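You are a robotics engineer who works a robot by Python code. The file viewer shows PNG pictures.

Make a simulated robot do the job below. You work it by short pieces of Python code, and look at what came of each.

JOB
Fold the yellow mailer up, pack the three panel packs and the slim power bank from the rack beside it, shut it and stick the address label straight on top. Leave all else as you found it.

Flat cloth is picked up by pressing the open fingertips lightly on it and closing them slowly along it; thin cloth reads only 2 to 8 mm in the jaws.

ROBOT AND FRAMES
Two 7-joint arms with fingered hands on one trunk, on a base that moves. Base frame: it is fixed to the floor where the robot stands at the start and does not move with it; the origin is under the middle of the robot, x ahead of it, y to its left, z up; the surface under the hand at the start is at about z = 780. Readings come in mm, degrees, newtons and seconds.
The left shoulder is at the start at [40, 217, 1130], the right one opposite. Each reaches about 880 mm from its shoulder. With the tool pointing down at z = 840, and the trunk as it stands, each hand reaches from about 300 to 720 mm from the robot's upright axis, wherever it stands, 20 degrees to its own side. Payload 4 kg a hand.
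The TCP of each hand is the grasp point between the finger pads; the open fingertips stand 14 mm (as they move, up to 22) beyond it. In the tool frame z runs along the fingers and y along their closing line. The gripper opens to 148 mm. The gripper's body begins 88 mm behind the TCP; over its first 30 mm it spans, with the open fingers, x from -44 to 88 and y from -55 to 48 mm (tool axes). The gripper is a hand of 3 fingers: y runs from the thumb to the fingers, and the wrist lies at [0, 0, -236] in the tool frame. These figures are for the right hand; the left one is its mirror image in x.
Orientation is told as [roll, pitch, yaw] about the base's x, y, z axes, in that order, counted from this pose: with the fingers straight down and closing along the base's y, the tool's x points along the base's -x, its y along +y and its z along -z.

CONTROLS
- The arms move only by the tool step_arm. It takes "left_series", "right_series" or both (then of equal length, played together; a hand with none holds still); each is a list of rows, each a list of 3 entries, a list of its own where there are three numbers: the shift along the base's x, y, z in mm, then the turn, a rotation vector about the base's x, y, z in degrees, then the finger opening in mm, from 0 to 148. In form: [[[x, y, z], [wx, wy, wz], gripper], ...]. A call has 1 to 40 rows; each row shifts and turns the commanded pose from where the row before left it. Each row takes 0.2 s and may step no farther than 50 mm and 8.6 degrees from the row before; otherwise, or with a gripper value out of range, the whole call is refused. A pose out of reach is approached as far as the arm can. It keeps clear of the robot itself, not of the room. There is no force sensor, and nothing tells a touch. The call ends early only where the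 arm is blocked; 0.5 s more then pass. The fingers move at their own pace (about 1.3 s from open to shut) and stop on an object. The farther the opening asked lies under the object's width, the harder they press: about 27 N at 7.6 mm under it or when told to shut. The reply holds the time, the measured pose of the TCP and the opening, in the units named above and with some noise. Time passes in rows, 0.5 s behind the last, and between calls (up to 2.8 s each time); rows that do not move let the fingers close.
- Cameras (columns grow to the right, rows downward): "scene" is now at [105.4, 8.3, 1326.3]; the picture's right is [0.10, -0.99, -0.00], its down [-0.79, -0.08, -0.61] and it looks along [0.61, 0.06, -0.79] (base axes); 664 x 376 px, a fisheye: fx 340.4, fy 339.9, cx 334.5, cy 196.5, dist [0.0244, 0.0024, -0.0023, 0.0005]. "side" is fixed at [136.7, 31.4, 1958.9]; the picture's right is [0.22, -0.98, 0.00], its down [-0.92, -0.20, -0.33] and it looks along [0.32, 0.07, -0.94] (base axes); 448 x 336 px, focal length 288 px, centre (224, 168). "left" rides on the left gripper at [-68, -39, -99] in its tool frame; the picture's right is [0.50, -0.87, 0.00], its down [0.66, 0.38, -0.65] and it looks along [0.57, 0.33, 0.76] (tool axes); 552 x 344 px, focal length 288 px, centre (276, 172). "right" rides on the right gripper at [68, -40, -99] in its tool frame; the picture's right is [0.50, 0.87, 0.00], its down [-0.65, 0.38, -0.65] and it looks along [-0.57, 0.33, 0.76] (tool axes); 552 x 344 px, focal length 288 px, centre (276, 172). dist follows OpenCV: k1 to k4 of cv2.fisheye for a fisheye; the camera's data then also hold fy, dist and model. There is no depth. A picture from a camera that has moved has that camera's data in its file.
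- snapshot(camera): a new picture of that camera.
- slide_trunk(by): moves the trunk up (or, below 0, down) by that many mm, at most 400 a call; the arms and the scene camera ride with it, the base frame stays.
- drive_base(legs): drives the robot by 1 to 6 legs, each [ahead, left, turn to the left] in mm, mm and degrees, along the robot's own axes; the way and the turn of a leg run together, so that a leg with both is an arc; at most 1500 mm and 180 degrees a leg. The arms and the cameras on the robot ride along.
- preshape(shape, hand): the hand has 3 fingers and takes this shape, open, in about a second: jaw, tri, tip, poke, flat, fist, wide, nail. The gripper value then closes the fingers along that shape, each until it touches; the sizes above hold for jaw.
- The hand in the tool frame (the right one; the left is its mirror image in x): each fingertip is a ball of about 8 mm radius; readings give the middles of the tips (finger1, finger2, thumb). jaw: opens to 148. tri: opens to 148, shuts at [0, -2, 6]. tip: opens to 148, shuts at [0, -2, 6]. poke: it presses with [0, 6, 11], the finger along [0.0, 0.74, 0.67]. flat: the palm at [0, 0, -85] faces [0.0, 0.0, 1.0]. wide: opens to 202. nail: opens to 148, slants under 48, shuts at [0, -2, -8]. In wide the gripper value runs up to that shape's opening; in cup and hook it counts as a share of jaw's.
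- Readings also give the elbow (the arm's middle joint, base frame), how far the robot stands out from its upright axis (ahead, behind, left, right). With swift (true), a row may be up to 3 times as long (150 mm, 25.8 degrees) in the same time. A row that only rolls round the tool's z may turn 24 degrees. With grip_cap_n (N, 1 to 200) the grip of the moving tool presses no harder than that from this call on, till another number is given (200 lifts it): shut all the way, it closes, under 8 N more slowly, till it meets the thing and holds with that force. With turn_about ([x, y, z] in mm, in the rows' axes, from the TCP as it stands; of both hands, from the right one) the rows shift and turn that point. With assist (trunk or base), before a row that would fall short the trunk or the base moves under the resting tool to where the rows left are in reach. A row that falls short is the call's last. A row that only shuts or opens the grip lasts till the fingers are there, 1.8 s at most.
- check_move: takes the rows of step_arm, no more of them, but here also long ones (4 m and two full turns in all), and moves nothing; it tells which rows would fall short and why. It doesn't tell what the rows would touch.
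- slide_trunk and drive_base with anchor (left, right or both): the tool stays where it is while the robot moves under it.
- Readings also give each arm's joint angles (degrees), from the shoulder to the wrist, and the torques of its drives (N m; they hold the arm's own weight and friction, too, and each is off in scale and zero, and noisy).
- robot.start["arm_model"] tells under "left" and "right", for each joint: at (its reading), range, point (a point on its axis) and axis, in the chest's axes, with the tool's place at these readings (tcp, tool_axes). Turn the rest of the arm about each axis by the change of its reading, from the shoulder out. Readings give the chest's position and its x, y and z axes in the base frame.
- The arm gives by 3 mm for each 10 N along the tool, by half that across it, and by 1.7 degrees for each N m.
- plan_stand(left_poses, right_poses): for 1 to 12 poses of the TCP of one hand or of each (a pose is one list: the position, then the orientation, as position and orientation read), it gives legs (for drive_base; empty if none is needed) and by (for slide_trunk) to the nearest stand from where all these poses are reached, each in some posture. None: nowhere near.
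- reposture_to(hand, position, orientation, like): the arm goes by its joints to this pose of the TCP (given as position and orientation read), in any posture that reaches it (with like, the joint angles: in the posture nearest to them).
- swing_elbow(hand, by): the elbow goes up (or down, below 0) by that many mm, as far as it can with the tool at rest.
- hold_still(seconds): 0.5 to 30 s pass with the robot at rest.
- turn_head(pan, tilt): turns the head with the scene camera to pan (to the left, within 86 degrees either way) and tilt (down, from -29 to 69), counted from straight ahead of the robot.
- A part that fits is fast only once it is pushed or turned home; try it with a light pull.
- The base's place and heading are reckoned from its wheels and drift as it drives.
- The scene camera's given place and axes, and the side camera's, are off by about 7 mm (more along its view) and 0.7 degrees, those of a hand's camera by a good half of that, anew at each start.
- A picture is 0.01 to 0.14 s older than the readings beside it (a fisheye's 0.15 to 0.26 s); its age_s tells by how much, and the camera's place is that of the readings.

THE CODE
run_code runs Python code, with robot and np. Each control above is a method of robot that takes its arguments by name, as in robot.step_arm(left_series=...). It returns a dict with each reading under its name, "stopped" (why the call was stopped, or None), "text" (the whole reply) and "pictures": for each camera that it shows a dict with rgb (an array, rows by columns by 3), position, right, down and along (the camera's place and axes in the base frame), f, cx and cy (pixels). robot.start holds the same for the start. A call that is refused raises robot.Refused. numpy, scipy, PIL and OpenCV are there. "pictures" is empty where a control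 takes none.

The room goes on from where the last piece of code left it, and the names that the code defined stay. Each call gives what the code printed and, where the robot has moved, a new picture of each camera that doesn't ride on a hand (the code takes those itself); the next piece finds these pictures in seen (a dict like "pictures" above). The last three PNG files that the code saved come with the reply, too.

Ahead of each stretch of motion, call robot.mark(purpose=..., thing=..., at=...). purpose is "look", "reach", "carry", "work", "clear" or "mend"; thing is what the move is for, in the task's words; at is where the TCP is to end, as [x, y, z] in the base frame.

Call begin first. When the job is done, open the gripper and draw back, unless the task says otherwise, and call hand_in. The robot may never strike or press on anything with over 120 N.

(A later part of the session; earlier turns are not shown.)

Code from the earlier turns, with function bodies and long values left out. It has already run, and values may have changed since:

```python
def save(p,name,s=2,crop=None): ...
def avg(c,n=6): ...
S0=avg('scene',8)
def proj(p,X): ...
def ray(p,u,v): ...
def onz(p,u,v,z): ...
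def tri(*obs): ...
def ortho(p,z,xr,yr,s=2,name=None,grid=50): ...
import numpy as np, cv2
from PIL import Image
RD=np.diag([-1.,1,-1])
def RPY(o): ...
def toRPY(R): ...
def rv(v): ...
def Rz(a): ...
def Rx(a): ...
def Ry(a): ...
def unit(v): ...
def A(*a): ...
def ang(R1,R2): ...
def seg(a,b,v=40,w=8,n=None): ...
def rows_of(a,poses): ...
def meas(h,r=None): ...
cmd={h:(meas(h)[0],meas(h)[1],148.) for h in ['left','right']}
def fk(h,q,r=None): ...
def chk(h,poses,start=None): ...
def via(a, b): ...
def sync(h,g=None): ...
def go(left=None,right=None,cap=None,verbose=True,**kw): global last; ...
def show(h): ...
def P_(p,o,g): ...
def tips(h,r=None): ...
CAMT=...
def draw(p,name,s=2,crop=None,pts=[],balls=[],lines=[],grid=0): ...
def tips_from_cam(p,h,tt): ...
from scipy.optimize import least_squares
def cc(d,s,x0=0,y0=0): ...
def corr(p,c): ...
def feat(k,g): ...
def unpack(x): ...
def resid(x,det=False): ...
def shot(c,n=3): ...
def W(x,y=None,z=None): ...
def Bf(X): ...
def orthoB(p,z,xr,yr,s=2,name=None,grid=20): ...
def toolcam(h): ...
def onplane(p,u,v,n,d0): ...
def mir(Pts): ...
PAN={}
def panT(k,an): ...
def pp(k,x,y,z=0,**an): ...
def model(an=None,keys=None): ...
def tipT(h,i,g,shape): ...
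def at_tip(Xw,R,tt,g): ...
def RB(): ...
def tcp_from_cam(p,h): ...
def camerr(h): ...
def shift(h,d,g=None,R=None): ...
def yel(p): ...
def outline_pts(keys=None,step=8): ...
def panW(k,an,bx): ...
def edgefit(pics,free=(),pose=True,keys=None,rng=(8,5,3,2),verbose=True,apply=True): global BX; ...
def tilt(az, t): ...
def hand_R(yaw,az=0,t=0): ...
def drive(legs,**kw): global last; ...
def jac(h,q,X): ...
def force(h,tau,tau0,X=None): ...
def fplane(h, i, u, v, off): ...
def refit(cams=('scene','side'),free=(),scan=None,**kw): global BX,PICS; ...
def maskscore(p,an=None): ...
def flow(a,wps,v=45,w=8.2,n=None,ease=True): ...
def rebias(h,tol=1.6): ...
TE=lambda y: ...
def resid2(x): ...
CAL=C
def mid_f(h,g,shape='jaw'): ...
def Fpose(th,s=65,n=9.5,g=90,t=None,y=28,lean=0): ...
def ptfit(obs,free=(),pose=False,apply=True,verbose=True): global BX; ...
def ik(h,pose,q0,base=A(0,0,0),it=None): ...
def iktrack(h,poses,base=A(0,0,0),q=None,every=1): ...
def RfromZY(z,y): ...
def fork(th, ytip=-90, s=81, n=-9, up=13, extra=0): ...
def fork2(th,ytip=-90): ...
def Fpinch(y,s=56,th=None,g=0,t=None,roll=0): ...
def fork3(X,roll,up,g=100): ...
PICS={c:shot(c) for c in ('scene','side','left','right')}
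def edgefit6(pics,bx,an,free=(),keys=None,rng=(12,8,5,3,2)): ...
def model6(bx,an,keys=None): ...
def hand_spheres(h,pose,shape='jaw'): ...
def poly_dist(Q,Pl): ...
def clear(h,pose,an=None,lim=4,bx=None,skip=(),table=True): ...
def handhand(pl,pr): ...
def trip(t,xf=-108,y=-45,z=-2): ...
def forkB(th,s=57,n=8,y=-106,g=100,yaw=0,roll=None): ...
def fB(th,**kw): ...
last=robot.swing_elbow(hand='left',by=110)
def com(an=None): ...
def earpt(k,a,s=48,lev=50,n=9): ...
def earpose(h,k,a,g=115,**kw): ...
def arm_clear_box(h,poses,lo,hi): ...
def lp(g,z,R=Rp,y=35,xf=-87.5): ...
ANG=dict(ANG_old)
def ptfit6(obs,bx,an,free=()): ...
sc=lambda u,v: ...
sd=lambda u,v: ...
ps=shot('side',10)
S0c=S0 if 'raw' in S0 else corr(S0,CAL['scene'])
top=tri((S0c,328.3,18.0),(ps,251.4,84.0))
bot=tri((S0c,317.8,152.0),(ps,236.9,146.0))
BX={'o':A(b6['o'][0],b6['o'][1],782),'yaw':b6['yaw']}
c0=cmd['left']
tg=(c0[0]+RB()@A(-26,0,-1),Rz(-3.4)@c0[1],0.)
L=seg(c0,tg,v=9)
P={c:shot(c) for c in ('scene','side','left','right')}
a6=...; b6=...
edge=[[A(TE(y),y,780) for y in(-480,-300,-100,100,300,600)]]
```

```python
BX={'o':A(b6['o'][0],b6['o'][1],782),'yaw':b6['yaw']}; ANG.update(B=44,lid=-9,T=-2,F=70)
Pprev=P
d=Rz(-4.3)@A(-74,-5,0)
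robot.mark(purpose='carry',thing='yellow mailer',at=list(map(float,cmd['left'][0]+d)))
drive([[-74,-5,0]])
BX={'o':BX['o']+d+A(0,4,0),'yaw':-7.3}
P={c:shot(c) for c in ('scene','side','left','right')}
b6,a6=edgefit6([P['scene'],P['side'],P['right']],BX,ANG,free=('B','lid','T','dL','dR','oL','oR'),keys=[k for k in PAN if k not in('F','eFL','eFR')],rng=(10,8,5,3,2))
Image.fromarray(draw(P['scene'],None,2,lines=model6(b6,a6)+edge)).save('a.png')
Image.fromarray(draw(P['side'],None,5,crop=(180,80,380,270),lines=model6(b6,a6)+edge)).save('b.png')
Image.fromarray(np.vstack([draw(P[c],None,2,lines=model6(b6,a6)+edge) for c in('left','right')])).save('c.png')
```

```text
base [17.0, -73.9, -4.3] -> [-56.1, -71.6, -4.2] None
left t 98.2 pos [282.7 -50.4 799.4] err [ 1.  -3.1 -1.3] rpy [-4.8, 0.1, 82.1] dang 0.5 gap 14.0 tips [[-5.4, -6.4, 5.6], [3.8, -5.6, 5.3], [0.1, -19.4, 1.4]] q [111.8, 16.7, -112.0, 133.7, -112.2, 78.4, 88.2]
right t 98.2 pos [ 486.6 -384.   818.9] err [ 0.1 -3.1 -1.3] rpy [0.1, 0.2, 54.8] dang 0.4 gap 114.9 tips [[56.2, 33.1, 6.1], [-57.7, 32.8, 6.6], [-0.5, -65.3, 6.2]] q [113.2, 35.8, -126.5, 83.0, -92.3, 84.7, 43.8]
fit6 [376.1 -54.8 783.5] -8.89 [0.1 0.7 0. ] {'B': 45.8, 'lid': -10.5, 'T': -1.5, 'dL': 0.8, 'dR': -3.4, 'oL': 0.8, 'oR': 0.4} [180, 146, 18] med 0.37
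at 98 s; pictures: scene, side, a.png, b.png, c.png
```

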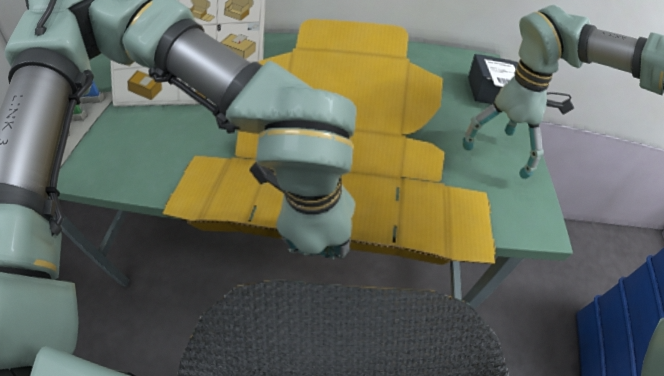

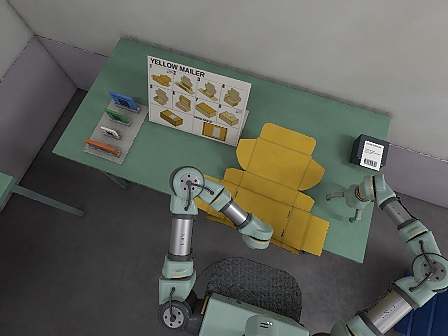

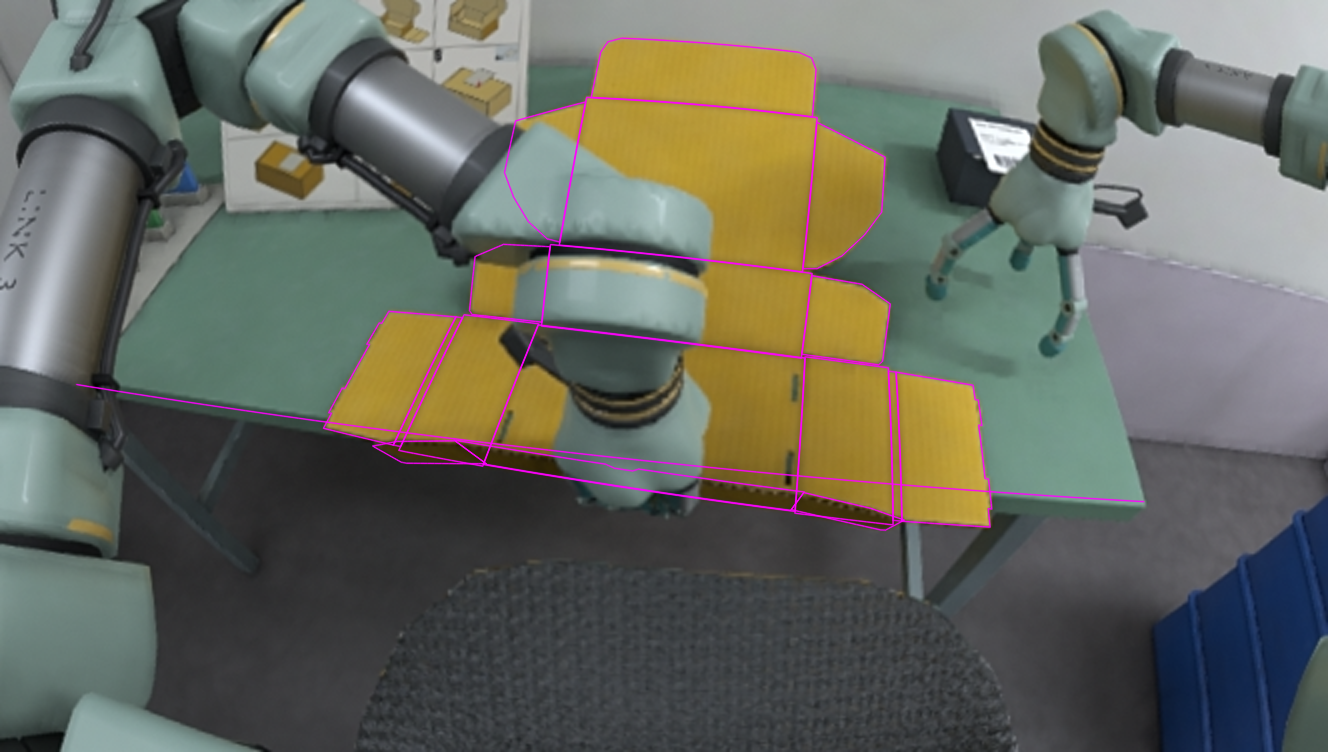

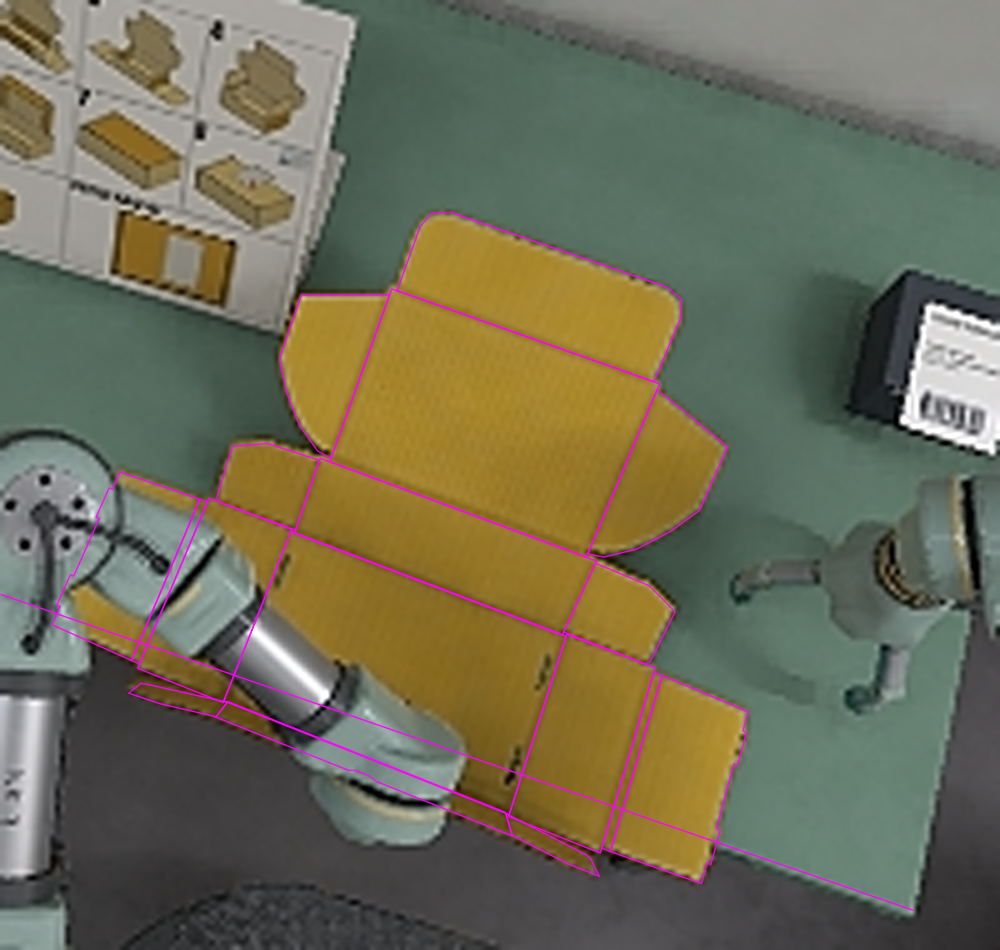

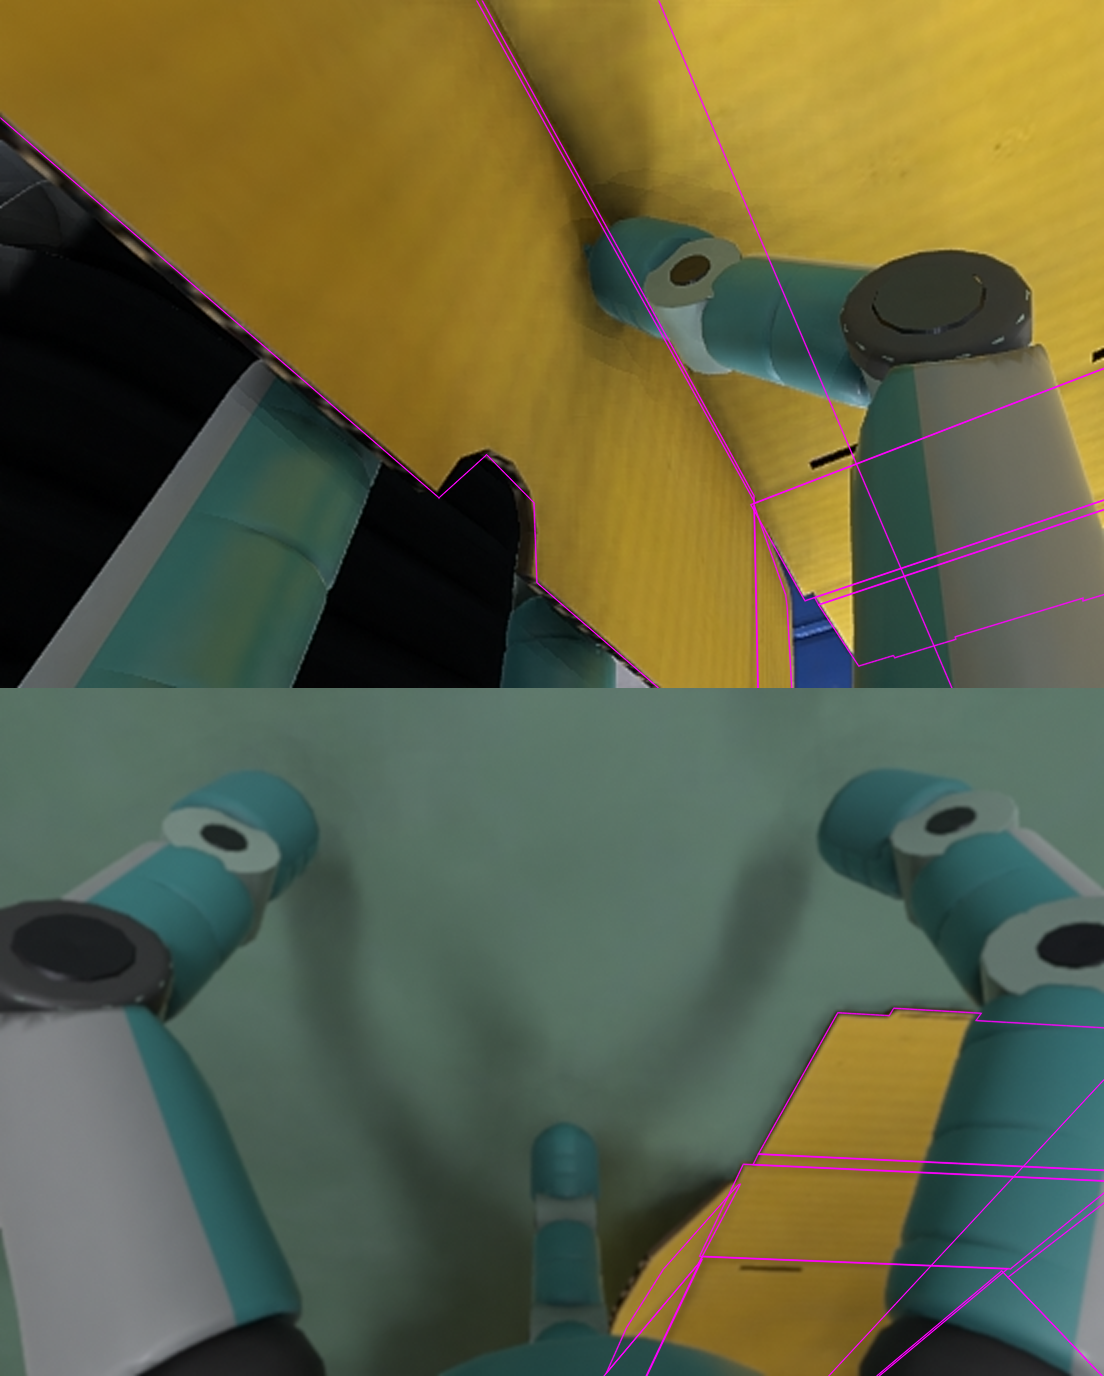

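```python
BX={'o':A(b6['o'][0],b6['o'][1],782),'yaw':b6['yaw']}; ANG.update(B=45,lid=-9.5,T=-2,F=73,dL=0,dR=-2,oL=0,oR=0,eBR=0,eBL=0)
def toW(p): return (W(p[0]),RB()@p[1],float(p[2]))
def toB(p): return (Bf(p[0]),RB().T@p[1],p[2])
def tipB(h,p,i): return p[0]+p[1]@tipT(h,i,p[2],'jaw')
def sideR(h,tl,yaw=0,roll=0):
    """hand from its own side, pointing across the box, tilted down by tl; roll 0: finger2 at the back; yaw>0: points toward the robot; roll>0: finger2 lower"""
    z=A(0,1,0); f2=A(1,0,0)
    a=np.radians(150); y=np.sin(a)*f2+np.cos(a)*np.cross(z,f2)*1.0
    x=np.cross(y,z); R=np.stack([x,y,z],1)
    R=Rz(yaw)@Rx(-tl)@Ry(roll)@R
    if h=='left': M=np.diag([1,-1,1.]); R=M@R@np.diag([-1,1,1.])
    return R
for h in('right','left'):
    R=sideR(h,0); print(np.linalg.det(R),[np.round(R@tipT(h,i,80,'jaw')) for i in range(3)],np.round(R@CAMT[h][0]))
print(np.round(sideR('right',0,0,30)@tipT('right',1,80,'jaw')),np.round(sideR('right',20,10,0)[:,2],2))
```

```text
1.0 [array([-24.,   6.,  42.]), array([48.,  6.,  0.]), array([-24.,   6., -42.])] [-82. -99.   1.]
1.0 [array([-24.,  -6.,  42.]), array([48., -6.,  0.]), array([-24.,  -6., -42.])] [-78.  99.  -1.]
[ 42.   6. -24.] [-0.16  0.93 -0.34]
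at 98 s; pictures: none, as the robot has not moved
```

```python
_HS={}
def hs_local(h,g):
    nm,X,r=hand_spheres(h,(A(0,0,0),np.eye(3),g)); return nm,X,r
FN=['f1','f2','th']
def table_d(Xb,r):
    Xw=Xb@RB().T+BX['o']; dx=np.maximum(TE(Xw[:,1])-Xw[:,0],0)*0.994; dz=Xw[:,2]-780
    return np.where(dx>0,np.hypot(dx,np.maximum(dz,0)),dz)-r
def xpose(h,x): return (np.array(x[:3],float),sideR(h,x[3],x[4],x[5]),float(x[6]))
def solve(h,an,cons,nom,x0=None,margin=4,other=None,wn=(0.15,0.15,0.12,0.08),soft={},extra=None,posef=xpose):
    """cons: (finger, panel, xrange, yrange, n) ; n<0: on the outer face, in the panel's flat coordinates"""
    an={**ANG,**an}; T={k:panT(k,an) for k in PAN}; sy=1 if h=='left' else -1
    keys=[k for k in PAN if k[-1]!=('R' if h=='left' else 'L')]
    nm=np.array(hs_local(h,50)[0]); MG={k:np.full(len(nm),float(margin)) for k in keys}
    for k,m in soft.items():
        if k in MG: MG[k][:]=m
    for c in cons:
        i,k=c[:2]
        if k is None: continue
        for kk in ([k] if k[0] not in 'oi' else ['o'+k[1],'r'+k[1],'i'+k[1]]):
            MG[kk][nm==FN[i]+'t']=np.minimum(MG[kk][nm==FN[i]+'t'],-0.3); MG[kk][nm==FN[i]+'m']=np.minimum(MG[kk][nm==FN[i]+'m'],1)
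    if other is not None: _,Xo,ro=hand_spheres('left' if h=='right' else 'right',other)
    def f(x):
        p=posef(h,x); _,X,r=hand_spheres(h,p); e=[]
        for c in cons:
            i,k,xr,yr,n=c; q=tipB(h,p,i)
            if k is not None: R,t=T[k]; q=(q-t)@R
            for v,rr,w in ((q[0],xr,0.6),(q[1],yr,0.6),(q[2],n if np.ndim(n) else (n,n),2)):
                lo,hi=min(rr),max(rr); e+=[w*(v-np.clip(v,lo,hi))]
        for k in keys:
            R,t=T[k]; e+=list(0.7*np.minimum(poly_dist(PAN[k][3],(X-t)@R)-r-1-MG[k],0))
        e+=list(np.minimum(table_d(X,r)-4,0))
        if other is not None: e+=list(0.5*np.minimum((np.linalg.norm(X[:,None]-Xo[None],axis=2)-r[:,None]-ro[None]).min(1)-10,0))
        e+=list(A(*wn)*(x[3:]-nom)); e+=list(0.02*(x[:3]-xs[:3]))
        if extra: e+=list(extra(p,x))
        return np.array(e)
    if x0 is None:
        x0=np.r_[0,0,0,nom]; c=cons[0]; q=A(np.mean(c[2]),np.mean(c[3]),np.mean(c[4]))
        if c[1] is not None: R,t=T[c[1]]; q=R@q+t
        x0[:3]=q-tipB(h,posef(h,x0),c[0])
    xs=np.array(x0,float); xs[6]=np.clip(xs[6],0.1,147.9)
    so=least_squares(f,xs,bounds=([-np.inf]*6+[0],[np.inf]*6+[148]),max_nfev=60)
    p=posef(h,so.x); cl={k:v for k,v in clear(h,toW(p),an,lim=2,table=False).items()}
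    _,X,r=hand_spheres(h,p)
    print({k:round(float(v)) for k,v in an.items() if abs(v-ANG[k])>0.01},'x',np.round(so.x).astype(int).tolist(),'tips',[np.round(tipB(h,p,i)).astype(int).tolist() for i in range(3)],'cost %.0f'%so.cost,cl,'tab %.0f'%table_d(X,r).min())
    return so.x
def Lhold(t,g=110,xt=-14,y=25,z=8.5,h='left'):
    return at_tip(A(xt,y,z),tilt(180,t)@Rz(90)@RD,tipT(h,2,g,'jaw'),g)
for t in(-3,0,3,6,9,12):
    p=Lhold(t); row=[]
    for F in range(66,96,1):
        c=clear('left',toW(p),{'F':F},lim=0,skip=('base',),table=False)
        if not c: row.append(F)
    print(t,np.round(p[0]),'free F from',row[:1],[np.round(tipB('left',p,i)) for i in range(2)])
print(np.round(Bf(meas('left')[0])),np.round(Bf(cmd['left'][0])),[np.round(Bf(q)) for q in tips('left')])
```

```text
-3 [-77.  25.  18.] free F from [80] [array([-109.,   80.,   13.]), array([-109.,  -30.,   13.])]
0 [-78.  25.  15.] free F from [78] [array([-109.,   80.,    8.]), array([-109.,  -30.,    8.])]
3 [-78.  25.  11.] free F from [76] [array([-109.,   80.,    4.]), array([-109.,  -30.,    4.])]
6 [-78.  25.   8.] free F from [74] [array([-109.,   80.,   -1.]), array([-109.,  -30.,   -1.])]
9 [-78.  25.   5.] free F from [71] [array([-108.,   80.,   -6.]), array([-108.,  -30.,   -6.])]
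12 [-77.  25.   1.] free F from [69] [array([-107.,   80.,  -11.]), array([-107.,  -30.,  -11.])]
[-93. -10.  17.] [-94.  -7.  19.] [array([-86.,  -5.,  12.]), array([-87., -14.,  13.]), array([-73., -10.,  18.])]
at 98 s; pictures: none, as the robot has not moved
```

```python
import time; t0=time.time()
LH=Lhold(3,116,-12)
KB=[];x=None
for e,Bw in((-12,45),(5,48),(30,52),(60,52),(90,48),(118,44)):
    x=solve('right',{'eBR':e,'B':Bw},[(1,'eBR',(117,128),(-172,-163),-9.5)],A(28,0,25,50),x0=None if x is None else x,other=LH); KB.append(x)
KF=[];x=None
for e,Fw in((-14,74),(5,76),(35,80),(65,80),(95,76),(120,74),(136,73)):
    x=solve('right',{'eFR':e,'F':Fw,'eBR':62},[(2,'eFR',(-128,-115),(-172,-163),-9.5)],A(32,0,0,45),x0=x,other=LH,soft={'eBR':-10}); KF.append(x)
print(time.time()-t0)
```

```text
{'eBR': -12} x [96, -167, 33, 25, 3, 26, 44] tips [[92, -148, 57], [123, -165, 18], [71, -170, 15]] cost 0 {'f2t-eBR': -1, 'f2m-eBR': 1} tab 8
{'B': 48, 'eBR': 5} x [81, -165, 46, 28, 0, 25, 49] tips [[78, -144, 72], [111, -166, 30], [54, -168, 26]] cost 0 {'f2t-eBR': -1} tab 19
{'B': 52, 'eBR': 30} x [63, -160, 60, 28, 0, 25, 49] tips [[60, -139, 86], [93, -161, 44], [36, -164, 40]] cost 0 {'f2t-eBR': -1} tab 33
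{'B': 52, 'eBR': 60} x [48, -147, 72, 28, 0, 25, 49] tips [[45, -126, 98], [78, -148, 56], [21, -151, 52]] cost 0 {'f2t-eBR': -1} tab 45
{'B': 48, 'eBR': 90} x [42, -126, 77, 28, 0, 25, 50] tips [[39, -105, 103], [72, -127, 61], [15, -129, 57]] cost 0 {'f2t-eBR': -1} tab 50
{'B': 44, 'eBR': 118} x [45, -104, 74, 28, 0, 25, 50] tips [[42, -83, 100], [75, -105, 59], [18, -107, 54]] cost 0 {'f2t-eBR': -1} tab 47
{'F': 74, 'eFR': -14, 'eBR': 62} x [-92, -157, 63, 29, -11, 5, 38] tips [[-101, -137, 81], [-65, -158, 58], [-109, -160, 40]] cost 2 {'tht-eFR': -1, 'thm-eFR': 0} tab 55
{'F': 76, 'eFR': 5, 'eBR': 62} x [-77, -156, 67, 32, 0, 0, 45] tips [[-92, -136, 86], [-46, -150, 63], [-92, -164, 41]] cost 0 {'tht-eFR': -1} tab 57
{'F': 80, 'eFR': 35, 'eBR': 62} x [-51, -151, 71, 32, 0, 0, 44] tips [[-67, -132, 90], [-20, -146, 68], [-66, -160, 45]] cost 0 {'tht-eFR': -1} tab 45
{'F': 80, 'eFR': 65, 'eBR': 62} x [-33, -136, 74, 32, 0, 0, 44] tips [[-48, -117, 94], [-2, -131, 71], [-48, -145, 48]] cost 0 {'tht-eFR': -1} tab 42
{'F': 76, 'eFR': 95, 'eBR': 62} x [-27, -114, 76, 32, 0, 0, 45] tips [[-43, -95, 95], [4, -109, 72], [-43, -123, 50]] cost 0 {'tht-eFR': -1} tab 43
{'F': 74, 'eFR': 120, 'eBR': 62} x [-31, -94, 75, 32, 0, 0, 45] tips [[-46, -75, 94], [0, -89, 71], [-46, -103, 49]] cost 0 {'tht-eFR': -1} tab 42
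{'eFR': 136, 'eBR': 62} x [-37, -83, 73, 32, 0, 0, 45] tips [[-52, -63, 92], [-6, -78, 70], [-52, -92, 47]] cost 0 {'tht-eFR': -1} tab 41
3.1578145027160645
at 98 s; pictures: none, as the robot has not moved
```

```python
def st(a,phi,B,F=86,eF=90,eB=90,rs=0.55,h='right'):
    S='R' if h=='right' else 'L'
    return {'o'+S:a,'r'+S:phi*rs,'i'+S:phi*(1-rs),'B':B,'F':F,'eF'+S:eF,'eB'+S:eB}
oy=lambda a,b:(-121.3-a,-121.3-b); iy=lambda a,b:(-203.5-a,-203.5-b)
Cb=lambda s0=35,s1=62:(1,'B',(77+s0,77+s1),(-111,-98),-10)
KJ=[];x=np.r_[80,-125,55,12,15,15,70]
for an,cons,nom in [
 (st(84,6,48),[(2,'oR',(-60,66),oy(42,66),-10),Cb(40,62)],A(15,12,15,70)),
 (st(87,10,65),[(2,'oR',(-60,66),oy(42,66),-10),Cb(40,62)],A(15,12,10,70)),
 (st(88,20,86),[(2,'oR',(-60,66),oy(40,66),-10),Cb(),(0,'iR',(-60,64),iy(15,55),-10)],A(15,10,10,65)),
 (st(88,50,86),[(2,'oR',(-60,66),oy(40,66),-10),Cb(),(0,'iR',(-60,64),iy(15,55),-10)],A(25,5,10,65)),
 (st(88,80,86),[(2,'oR',(-60,66),oy(42,66),-10),Cb(),(0,'iR',(-60,64),iy(15,55),-10)],A(35,5,10,60)),
 (st(88,105,86),[(2,'oR',(-60,66),oy(45,66),-10),Cb(),(0,'iR',(-60,64),iy(15,55),-10)],A(45,0,10,50)),
 (st(88,130,86),[(2,'oR',(-60,66),oy(48,66),-10),Cb(),(0,'iR',(-60,64),iy(15,55),-10)],A(55,0,10,40)),
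 (st(88,155,86),[(2,'oR',(-60,66),oy(48,66),-10),Cb(),(0,'iR',(-60,64),iy(15,55),-10)],A(60,0,10,30)),
 (st(90,180,86,rs=.5),[(2,'oR',(-60,66),oy(45,66),-10),Cb(),(0,'iR',(-60,64),iy(15,55),-10)],A(65,0,10,20)),
 ]:
    x=solve('right',an,cons,nom,x0=x,other=LH,margin=3,soft={'eBR':0}); KJ.append(x)
```

```text
{'F': 86, 'B': 48, 'eFR': 90, 'eBR': 90, 'oR': 84, 'rR': 3, 'iR': 3} x [88, -123, 63, 15, 17, 30, 74] tips [[83, -106, 105], [126, -111, 39], [50, -135, 39]] cost 2 {'f2t-B': -1, 'tht-oR': 0} tab 32
{'F': 86, 'B': 65, 'eFR': 90, 'eBR': 90, 'oR': 87, 'rR': 6, 'iR': 4} x [84, -124, 74, 13, 21, 35, 57] tips [[81, -109, 108], [112, -111, 52], [52, -134, 57]] cost 6 {'f2t-B': 0, 'tht-oR': -1} tab 41
{'F': 86, 'B': 86, 'eFR': 90, 'eBR': 90, 'oR': 88, 'rR': 11, 'iR': 9} x [51, -128, 71, 4, 15, 13, 71] tips [[36, -122, 113], [91, -111, 61], [21, -132, 39]] cost 2 {'f2t-B': 0, 'f2t-eBR': 2, 'tht-oR': 0, 'f1t-iR': -1} tab 22
{'F': 86, 'B': 86, 'eFR': 90, 'eBR': 90, 'oR': 88, 'rR': 28, 'iR': 22} x [48, -121, 72, 21, 10, 13, 72] tips [[31, -103, 109], [91, -111, 61], [19, -132, 39]] cost 1 {'f2t-B': 0, 'tht-oR': 0, 'f1t-iR': -1} tab 32
{'F': 86, 'B': 86, 'eFR': 90, 'eBR': 90, 'oR': 88, 'rR': 44, 'iR': 36} x [53, -117, 69, 36, 6, 9, 61] tips [[36, -92, 95], [91, -111, 60], [30, -132, 41]] cost 0 {'f2t-B': 0, 'tht-oR': 0, 'f1t-iR': 0} tab 34
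{'F': 86, 'B': 86, 'eFR': 90, 'eBR': 90, 'oR': 88, 'rR': 58, 'iR': 47} x [61, -119, 66, 39, 7, 5, 43] tips [[46, -99, 83], [91, -112, 60], [46, -132, 43]] cost 2 {'f2t-B': 0, 'f2t-eBR': 2, 'tht-oR': -1, 'f1t-iR': 0} tab 37
{'F': 86, 'B': 86, 'eFR': 90, 'eBR': 90, 'oR': 88, 'rR': 72, 'iR': 58} x [66, -121, 63, 42, 9, 7, 34] tips [[53, -102, 77], [90, -114, 57], [52, -132, 44]] cost 8 {'f2t-B': 0, 'f2t-eBR': 1, 'body-dR': 2, 'tht-oR': -1, 'f1t-iR': 0} tab 38
{'F': 86, 'B': 86, 'eFR': 90, 'eBR': 90, 'oR': 88, 'rR': 85, 'iR': 70} x [68, -122, 60, 44, 7, 5, 28] tips [[56, -104, 71], [90, -116, 54], [56, -132, 42]] cost 18 {'f2t-B': 0, 'f2t-eBR': 0, 'body-dR': 1, 'tht-oR': -1, 'f1t-rR': 2, 'f1t-iR': -1} tab 36
{'F': 86, 'B': 86, 'eFR': 90, 'eBR': 90, 'oR': 90, 'rR': 90, 'iR': 90} x [70, -122, 56, 45, 4, 5, 24] tips [[60, -105, 65], [90, -117, 50], [59, -130, 40]] cost 23 {'f2t-B': 0, 'f2t-eBR': 0, 'body-dR': 1, 'tht-oR': -1, 'f1t-rR': -1, 'f1t-iR': -2} tab 33
at 98 s; pictures: none, as the robot has not moved
```

```python
def Fcontact(p,h='left'):
    nm,X,r=hand_spheres(h,p); nm=np.array(nm); m=np.array([n[:2] in('f1','f2') for n in nm])
    X=X[m];r=r[m]
    # denser chain
    Xs=[];rs=[]
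    for k in (0,13):
        for i in range(12):
            for t in np.linspace(0,1,4): Xs.append(X[k+i]*(1-t)+X[k+i+1]*t); rs.append(r[k+i]*(1-t)+r[k+i+1]*t)
    X=np.array(Xs); r=np.array(rs)
    cre=(np.hypot(X[:,0]+77,X[:,2]+1)-r-1).min()
    for F in np.arange(60,100,0.5):
        R,t=panT('F',{**ANG,'F':F}); Q=(X-t)@R
        if (poly_dist(PAN['F'][3],Q)-r-1).min()>0 and (Q[np.abs(Q[:,0]+140)<10,2]<0).all(): return F,round(cre,1)
    return None,round(cre,1)
for t in(8,10,12,14):
    print(t,[(g,)+Fcontact(Lhold(t,g,8,20)) for g in(140,120,116,112,108)])
```

```text
8 [(140, np.float64(77.5), np.float64(22.1)), (120, np.float64(85.5), np.float64(7.6)), (116, np.float64(87.5), np.float64(4.6)), (112, np.float64(89.0), np.float64(1.7)), (108, None, np.float64(-1.3))]
10 [(140, np.float64(76.0), np.float64(21.8)), (120, np.float64(84.0), np.float64(7.6)), (116, np.float64(85.5), np.float64(4.7)), (112, np.float64(87.5), np.float64(1.7)), (108, None, np.float64(-1.2))]
12 [(140, np.float64(74.5), np.float64(21.7)), (120, np.float64(82.5), np.float64(7.6)), (116, np.float64(84.0), np.float64(4.8)), (112, np.float64(85.5), np.float64(1.9)), (108, None, np.float64(-1.0))]
14 [(140, np.float64(73.0), np.float64(21.6)), (120, np.float64(81.0), np.float64(7.8)), (116, np.float64(82.5), np.float64(5.0)), (112, np.float64(84.0), np.float64(2.2)), (108, None, np.float64(-0.6))]
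at 98 s; pictures: none, as the robot has not moved
```

```python
LH=Lhold(11,112,8,20)
ANG['F']=86
KW=[];x=None
for Bw,nom in((40,A(15,8,35,110)),(55,A(15,10,28,110)),(75,A(15,12,15,110)),(95,A(15,14,0,110)),(110,A(15,16,-10,110)),(122,A(15,18,-18,110))):
    x=solve('right',{'B':Bw,'eBR':12 if Bw<80 else 2},[(1,'B',(77+55,77+65),(-110,-103),-10)],nom,x0=x,other=LH,margin=3,soft={'eBR':0,'dR':1}); KW.append(x)
print(clear('left',toW(LH),{'B':122},lim=10,table=False))
ps_=[toW(xpose('right',x)) for x in KW+KB+KF+KJ]
path=flow(cmd['right'],ps_[:1])
q=iktrack('right',path)[-1][0]
for (q,e,pts),p in zip(iktrack('right',ps_,q=q),ps_): print(np.round(q).astype(int),round(e,1),'elbow',np.round(pts[3]),'wrist',np.round(pts[5]))
```

```text
{'B': 40, 'eBR': 12} x [79, -113, 68, 14, 9, 35, 107] tips [[82, -92, 126], [130, -107, 32], [24, -122, 41]] cost 0 {'f2t-B': -1, 'f2t-eBR': 0, 'f2m-eBR': 1, 'f2p-eBR': 0} tab 25
{'B': 55, 'eBR': 12} x [66, -113, 77, 15, 10, 28, 110] tips [[60, -91, 136], [121, -105, 47], [14, -125, 43]] cost 0 {'f2t-B': 0, 'f2t-eBR': 0} tab 36
{'B': 75, 'eBR': 12} x [43, -117, 77, 15, 12, 15, 109] tips [[23, -99, 135], [103, -103, 60], [1, -132, 33]] cost 0 {'f2t-B': 0} tab 26
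{'B': 95, 'eBR': 2} x [21, -124, 67, 15, 14, 0, 109] tips [[-15, -112, 118], [81, -103, 65], [-8, -140, 12]] cost 0 {'f2t-B': 0} tab 6
{'B': 110, 'eBR': 2} x [7, -126, 64, 16, 16, -1, 104] tips [[-29, -115, 112], [63, -103, 64], [-19, -142, 11]] cost 1 {'f2t-B': 0} tab 5
{'B': 122, 'eBR': 2} x [-3, -127, 61, 17, 18, -1, 98] tips [[-37, -116, 107], [50, -103, 60], [-27, -144, 11]] cost 3 {'f2t-B': 0} tab 5
{'f1t-base': 2, 'f1m-base': 10, 'f2t-base': 2, 'f2m-base': 10, 'tht-base': 0, 'f1t-F': 2, 'f1m-F': 3, 'f1p-F': 0, 'f2t-F': 2, 'f2m-F': 3, 'f2p-F': 0, 'wrist-T': 5}
[  87   46 -110   90  -16   56  124] 0.0 elbow [ 222. -553. 1007.] wrist [ 438. -408.  905.]
[  89   47 -109   94  -19   54  121] 0.0 elbow [ 216. -559. 1014.] wrist [ 428. -404.  920.]
[  87   50 -106   98  -23   54  110] 0.0 elbow [ 205. -569. 1008.] wrist [ 413. -405.  920.]
[  84   52 -103  101  -27   55   96] 0.0 elbow [ 193. -577.  995.] wrist [ 398. -407.  910.]
[  84   52 -104  102  -29   56   95] 0.0 elbow [ 191. -579.  997.] wrist [ 392. -405.  911.]
[  85   52 -105  103  -30   57   96] 0.0 elbow [ 192. -579. 1000.] wrist [ 390. -402.  912.]
[  92   50 -115   92  -25   50  124] 0.0 elbow [ 201. -573. 1027.] wrist [ 423. -446.  916.]
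[  98   53 -119  100  -26   41  132] 0.0 elbow [ 188. -583. 1048.] wrist [ 399. -436.  938.]
[ 101   54 -121  105  -26   38  136] 0.0 elbow [ 179. -589. 1059.] wrist [ 382. -428.  952.]
[ 104   54 -122  110  -26   34  140] 0.0 elbow [ 178. -588. 1069.] wrist [ 369. -413.  964.]
[ 104   52 -122  112  -25   30  143] 0.0 elbow [ 189. -579. 1075.] wrist [ 367. -391.  969.]
[ 103   48 -121  111  -24   27  144] 0.0 elbow [ 206. -566. 1075.] wrist [ 373. -370.  966.]
[ 117   64 -145  142  -62    1  170] 19.0 elbow [ 111. -623. 1089.] wrist [ 211. -401.  953.]
[ 112   63 -132  137  -57   18  153] 0.0 elbow [ 121. -620. 1081.] wrist [ 245. -394.  973.]
[ 109   62 -126  132  -54   22  148] 0.0 elbow [ 133. -615. 1077.] wrist [ 272. -394.  978.]
[ 108   58 -124  129  -52   22  149] 0.0 elbow [ 153. -603. 1079.] wrist [ 292. -382.  981.]
[ 108   54 -124  128  -51   18  152] 0.0 elbow [ 175. -587. 1087.] wrist [ 300. -361.  982.]
[ 110   49 -127  129  -50   12  156] 0.0 elbow [ 194. -571. 1099.] wrist [ 300. -341.  981.]
[ 111   46 -130  130  -50    8  159] 0.0 elbow [ 205. -559. 1109.] wrist [ 296. -328.  979.]
[  85   41 -105   78  -28   74  116] 0.0 elbow [ 241. -532.  996.] wrist [ 478. -415.  906.]
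[  86   40 -106   75  -29   81  116] 0.0 elbow [ 249. -524.  999.] wrist [ 489. -414.  910.]
[ 75  48 -96  88 -23  69  96] 0.0 elbow [ 205. -560.  958.] wrist [ 432. -422.  870.]
[  89   50 -106  100  -30   50  118] 0.0 elbow [ 202. -572. 1017.] wrist [ 408. -402.  938.]
[ 104   46 -119  105  -39   41  135] 0.0 elbow [ 215. -555. 1083.] wrist [ 401. -369.  988.]
[ 106   44 -120  103  -42   44  132] 0.0 elbow [ 223. -546. 1091.] wrist [ 414. -364.  997.]
[ 107   42 -122  101  -43   46  133] 0.0 elbow [ 230. -537. 1100.] wrist [ 422. -359. 1003.]
[ 109   41 -123  102  -44   44  135] 0.0 elbow [ 230. -535. 1106.] wrist [ 419. -356. 1005.]
[ 110   41 -126  103  -45   40  140] 0.0 elbow [ 230. -532. 1115.] wrist [ 413. -351. 1005.]
at 98 s; pictures: none, as the robot has not moved
```

```python
def pathclear(h,poses,an=None,lim=3,skip=()):
    res={}
    for j,p in enumerate(poses):
        c=clear(h,p,an,lim=lim,table=False,skip=skip); _,X,r=hand_spheres(h,toB(p)); td=table_d(X,r).min()
        if td<lim: c['table']=round(td)
        if c: res[j]=c
    return res
ANG['F']=72
c0=cmd['left']; cb=toB(c0)
w1=toW((cb[0]+A(8,2,0),cb[1],22.))
w2=toW(Lhold(8,90,-25,12,15)); H1=toW(Lhold(10.5,138,8,20,10)); H1p=toW(Lhold(10.5,138,8,20,0.5))
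L=flow(c0,[w1,w2,H1],v=12)+seg(H1,H1p,n=2)
H2=[toW(Lhold(10.5,g,8,20,0.5)) for g in np.linspace(138,113,6)[1:]]
L+=[H1p]+H2
print(len(L),pathclear('left',L,skip=('base',)))
pre=xpose('right',KW[0]); pre=toW((pre[0]+A(4,-105,4),pre[1],pre[2]))
c0r=cmd['right']
Rr=flow(c0r,[pre],n=len(L))
print(len(Rr),pathclear('right',Rr,lim=8))
print(chk('right',Rr)); print(chk('left',L))
```

```text
13 {0: {'f1p-F': 2, 'f2p-F': 1}, 1: {'f1p-F': 2, 'f2p-F': 1}, 2: {'f1p-F': 2, 'f2p-F': 2}, 3: {'f1p-F': -1, 'f2p-F': -1}, 4: {'f1p-F': -5, 'f2p-F': -5}, 5: {'f1p-F': -5, 'f2p-F': -5, 'table': -1}, 6: {'f1p-F': -6, 'f2p-F': -6, 'table': -6}, 7: {'f1p-F': -6, 'f2p-F': -6, 'table': -6}, 8: {'f1p-F': -8, 'f2p-F': -8, 'table': -6}, 9: {'f1p-F': -11, 'f2p-F': -11, 'table': -6}, 10: {'f1m-F': 1, 'f1p-F': -13, 'f2m-F': 1, 'f2p-F': -13, 'table': -6}, 11: {'f1m-F': -1, 'f1p-F': -13, 'f2m-F': -1, 'f2p-F': -13, 'table': -6}, 12: {'f1m-F': -4, 'f1p-F': -12, 'f2m-F': -4, 'f2p-F': -12, 'table': -6}}
17 {5: {'table': 7}, 6: {'table': 6}, 7: {'table': 6}, 8: {'table': 7}, 9: {'table': 8}}
every row is in reach
right fingertips at the last pose, as now bent (base frame): [[431.0, -265.0, 914.0], [479.0, -289.0, 814.0], [365.0, -287.0, 824.0]]
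every row is in reach
left fingertips at the last pose, as now bent (base frame): [[330.0, -25.0, 772.0], [328.0, -34.0, 772.0], [341.0, -32.0, 779.0]]
at 98 s; pictures: scene, side
```

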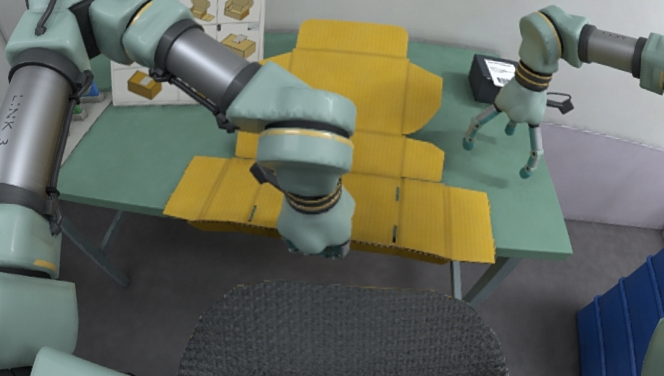

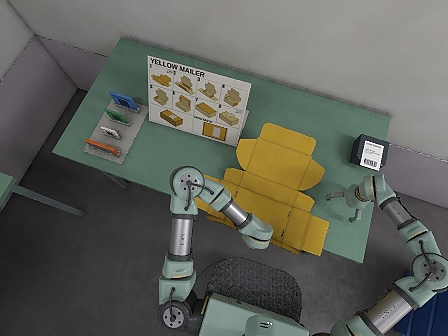

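```python
w2=toW(Lhold(8,92,-27,12,15)); H1=toW(Lhold(11,148,7,20,10)); H1p=toW(Lhold(11,148,7,20,0.5))
L=flow(c0,[w1,w2,H1],v=12,n=9)+seg(H1,H1p,n=2)+[H1p]
L+=[toW(Lhold(10.5,g,7,20,0.5)) for g in np.linspace(148,114,7)[1:]]
print(len(L),pathclear('left',L[:10],skip=('base',),lim=0))
Rr=flow(c0r,[pre],n=len(L))
Rr=[(p[0]+A(0,0,14*np.sin(np.pi*(j+1)/len(Rr))),p[1],p[2]) for j,p in enumerate(Rr)]
print(pathclear('right',Rr,lim=8))
tauL0=np.array(last['left_joint torques'])
robot.mark(purpose='reach',thing='yellow mailer (back wall)',at=list(map(float,pre[0])))
go(L,Rr)
ANG['F']=85
refit(('scene','side','left','right'),free=('B','lid','T','F','eFR','eFL','eBR','dR','dL'),rng=(8,5,3,2))
Image.fromarray(draw(PICS['scene'],None,2,lines=model())).save('a.png')
Image.fromarray(np.vstack([draw(PICS[c],None,2,lines=model()) for c in('left','right')])).save('c.png')
print([np.round(Bf(q),1) for q in tips('left')],last['left_joint torques'],tauL0, force('left',last['left_joint torques'],tauL0,tips('left')[2]))
```

```text
18 {9: {'table': -1}}
{}
left t 103.1 pos [319.7 -30.2 780.4] err [-1.6 -4.3  3.7] rpy [-12.2, 0.2, 81.3] dang 1.7 gap 113.5 tips [[-56.6, 31.1, 6.4], [57.8, 31.8, 5.6], [0.3, -65.0, 5.3]] q [110.4, 20.1, -117.9, 134.6, -125.1, 77.7, 89.2]
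right t 103.1 pos [ 424.9 -286.4  851.7] err [ 0.2 -3.5 -2. ] rpy [60.2, 62.4, -26.6] dang 0.6 gap 106.7 tips [[53.0, 30.5, 6.1], [-53.1, 30.5, 5.6], [1.0, -62.2, 6.5]] q [90.4, 54.6, -114.8, 83.1, -21.1, 75.0, 113.8]
fit [378.7 -54.6 782. ] -9.16 {'B': np.float64(41.0), 'lid': np.float64(-2.8), 'T': np.float64(-3.3), 'F': np.float64(78.3), 'eFR': np.float64(-4.6), 'eFL': np.float64(-7.5), 'eBR': np.float64(-2.2), 'dR': np.float64(-2.1), 'dL': np.float64(1.5)} n [217, 243, 1, 70] med 0.60
[array([-91.6,  71. , -14.6]), array([-91.6, -43.4, -13.6]), array([ 2.5, 14.9,  7. ])] [10.82, -0.13, 1.93, -1.82, 0.1, 0.11, 0.05] [14.19  0.91  6.06 -0.8  -0.19  0.08  0.04] [-5.63536216 -0.03193834 13.49889958]
at 103 s; pictures: scene, side, a.png, c.png
```

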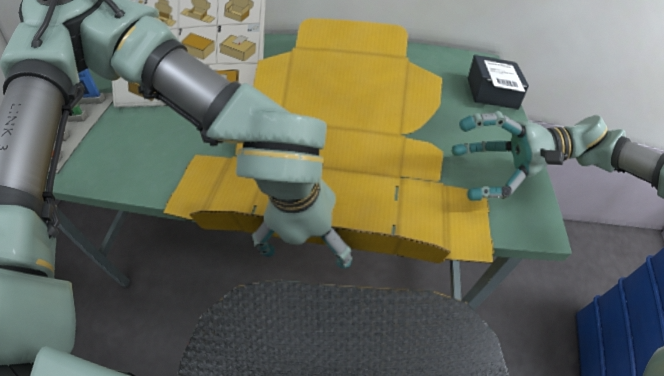

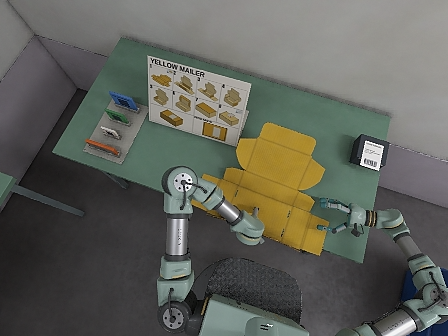

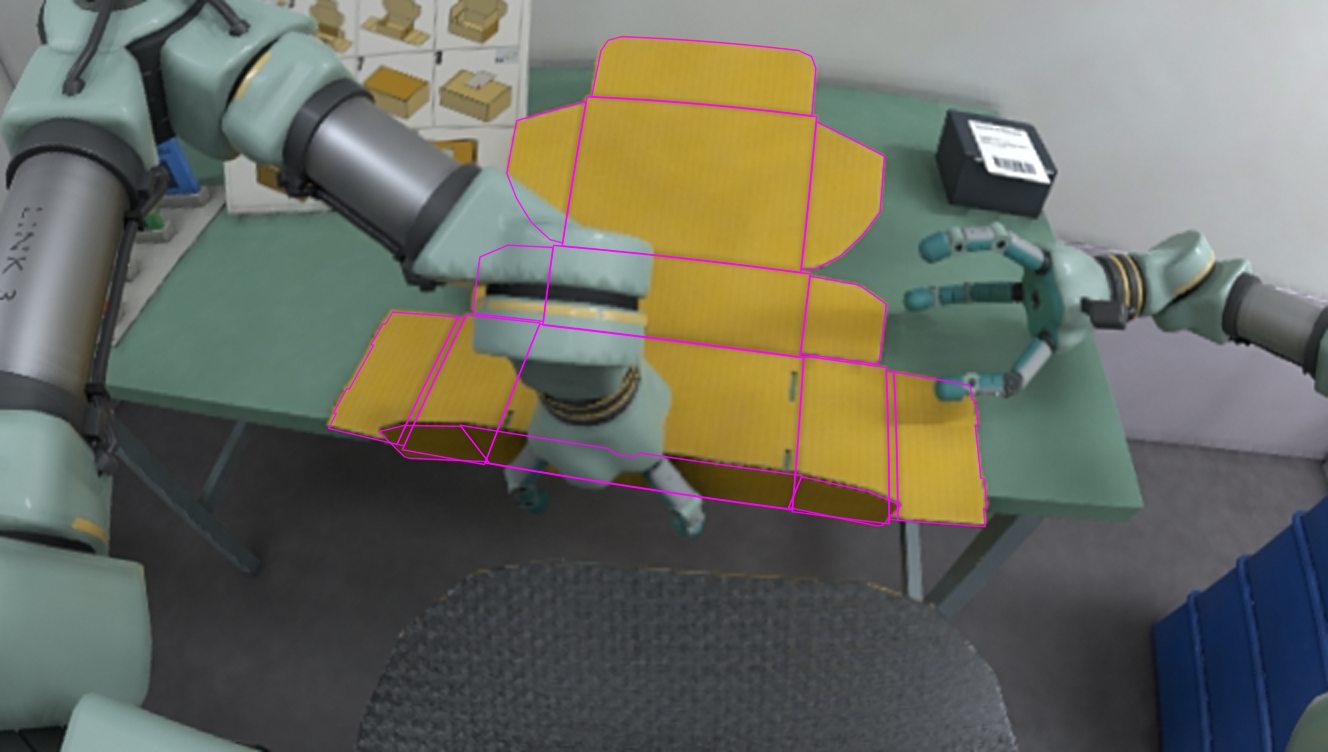

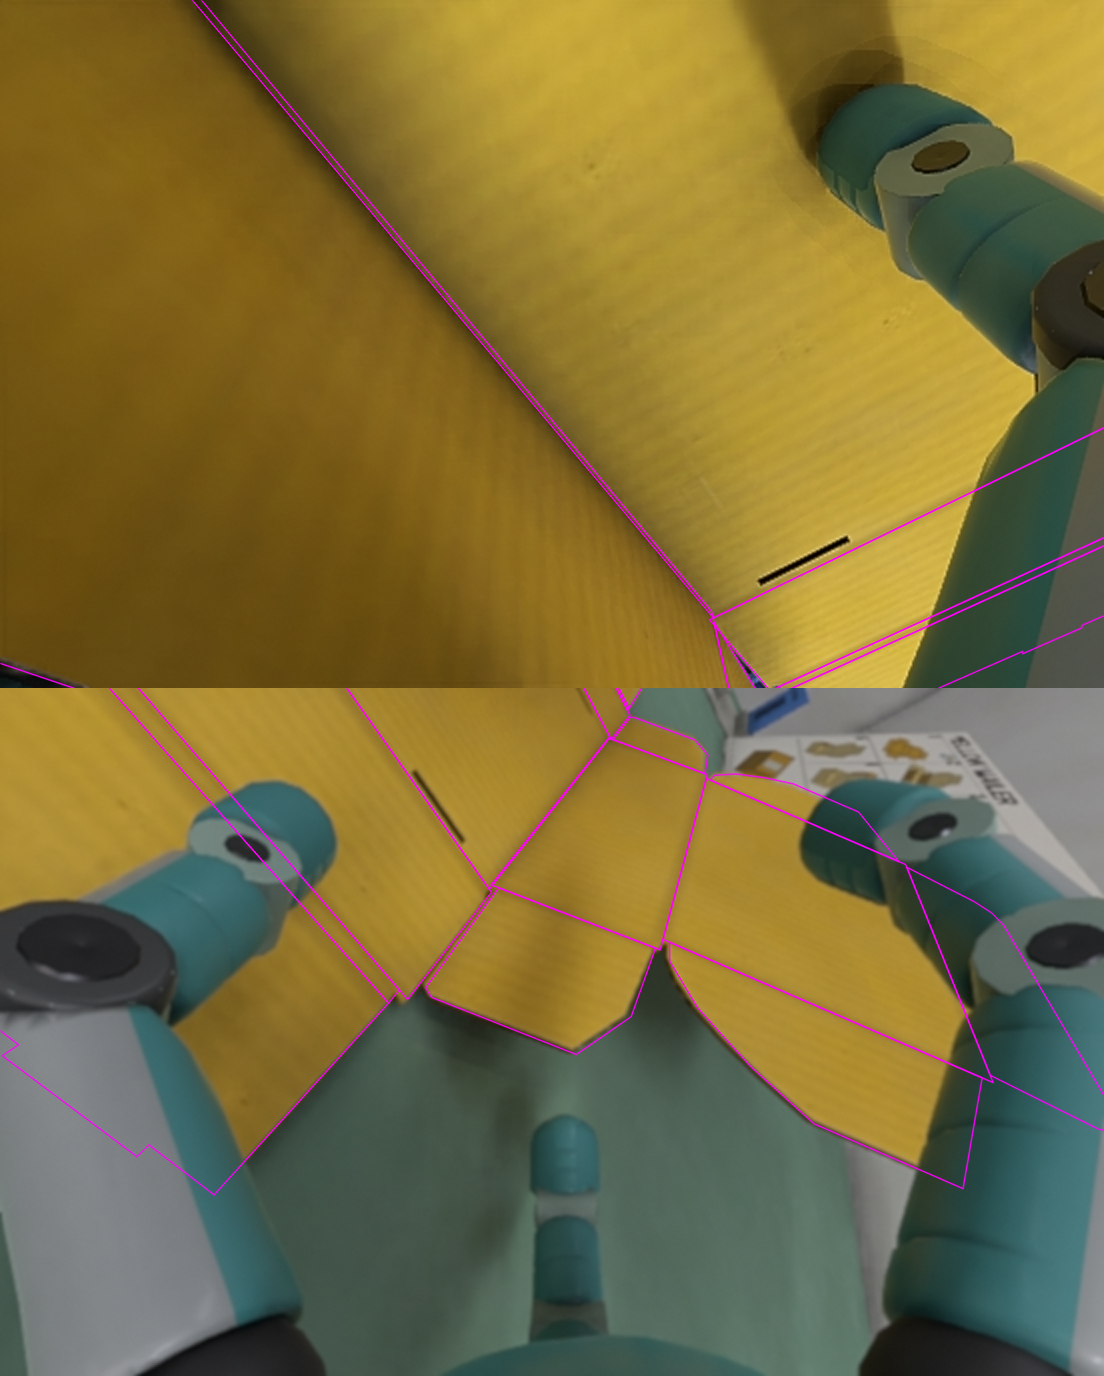

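```python
for h in cmd: cmd[h]=(cmd[h][0]+A(0.2,-3.3,-1.3),cmd[h][1],cmd[h][2])
print(Fcontact(toB(meas('left'))))
def Ladj(h,dt=0,dg=0,dz=0,dx=0,dy=0,i=2,c=None):
    c=c or cmd[h]; X=c[0]+c[1]@tipT(h,i,c[2],'jaw')+RB()@A(dx,dy,dz)
    R=RB()@tilt(180,dt)@RB().T@c[1]; return at_tip(X,R,tipT(h,i,c[2]+dg,'jaw'),c[2]+dg)
print(Fcontact(toB(Ladj('left',-2,-6,c=meas('left')))))
L=seg(cmd['left'],Ladj('left',-2,-6,-3),n=3)
K=[toW(xpose('right',x)) for x in KW]
k0=(K[0][0]+RB()@A(2,0,-2),K[0][1],K[0][2])
k95=toW(xpose('right',0.2*KW[2]+0.8*KW[3]))
Rr=seg(cmd['right'],k0,v=30)+flow(k0,K[1:3]+[k95],v=9)
print(len(Rr),pathclear('right',Rr[:4],lim=2),chk('right',Rr))
robot.mark(purpose='work',thing='yellow mailer (back wall)',at=list(map(float,k95[0])))
go(L,Rr)
ANG.update(B=87,F=82,lid=0)
def look(free,cams=('scene','side','right'),rng=(10,8,5,3,2),hand=('right',),keys=None,pose=True):
    global PICS
    PICS={c:shot(c) for c in set(cams)|set(hand)}
    edgefit([PICS[c] for c in cams],free=free,rng=rng,keys=keys,pose=pose)
    Image.fromarray(draw(PICS['scene'],None,2,lines=model())).save('a.png')
    Image.fromarray(np.vstack([draw(PICS[c],None,2,lines=model()) for c in hand])).save('c.png')
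    for h in cmd: print(h,[np.round(Bf(q),1).tolist() for q in tips(h)])
look(('B','lid','T','F','eFR','eFL','eBR','dR','dL'))
```

```text
(np.float64(81.5), np.float64(7.9))
(np.float64(85.5), np.float64(3.4))
12 {0: {'f2t-eBR': 0}, 1: {'f2t-eBR': 0}, 2: {'f2t-eBR': 1, 'f2m-eBR': -1}, 3: {'f2m-eBR': -3, 'f2p-eBR': -5}} every row is in reach
right fingertips at the last pose, as now bent (base frame): [[355.0, -163.0, 902.0], [445.0, -171.0, 846.0], [350.0, -191.0, 799.0]]
left t 106.0 pos [324.2 -29.9 782.8] err [-0.1 -0.2  7.7] rpy [-11.0, 0.5, 81.4] dang 2.6 gap 104.9 tips [[-52.0, 29.3, 6.8], [51.7, 28.8, 6.1], [-0.1, -62.1, 5.0]] q [110.7, 20.7, -117.2, 132.8, -122.0, 77.0, 86.4]
right t 106.0 pos [ 386.  -180.9  850.2] err [ 1.9 -1.2 -0.6] rpy [72.1, 32.4, -5.1] dang 0.4 gap 109.3 tips [[54.2, 30.7, 5.8], [-54.6, 32.1, 6.8], [1.0, -62.2, 6.5]] q [87.1, 50.9, -107.9, 100.1, -22.5, 54.2, 96.6]
fit [379.6 -54.2 782. ] -9.32 {'B': np.float64(90.8), 'lid': np.float64(-3.9), 'T': np.float64(-0.8), 'F': np.float64(81.0), 'eFR': np.float64(-4.8), 'eFL': np.float64(-8.3), 'eBR': np.float64(-3.0), 'dR': np.float64(-2.5), 'dL': np.float64(-0.5)} n [197, 220, 66] med 0.54
left [[-86.8, 66.6, -11.9], [-85.1, -37.1, -10.2], [3.3, 16.0, 7.7]]
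right [[-5.3, -111.4, 120.4], [86.8, -103.2, 63.0], [-5.8, -139.4, 17.1]]
at 106 s; pictures: scene, side, a.png, c.png
```

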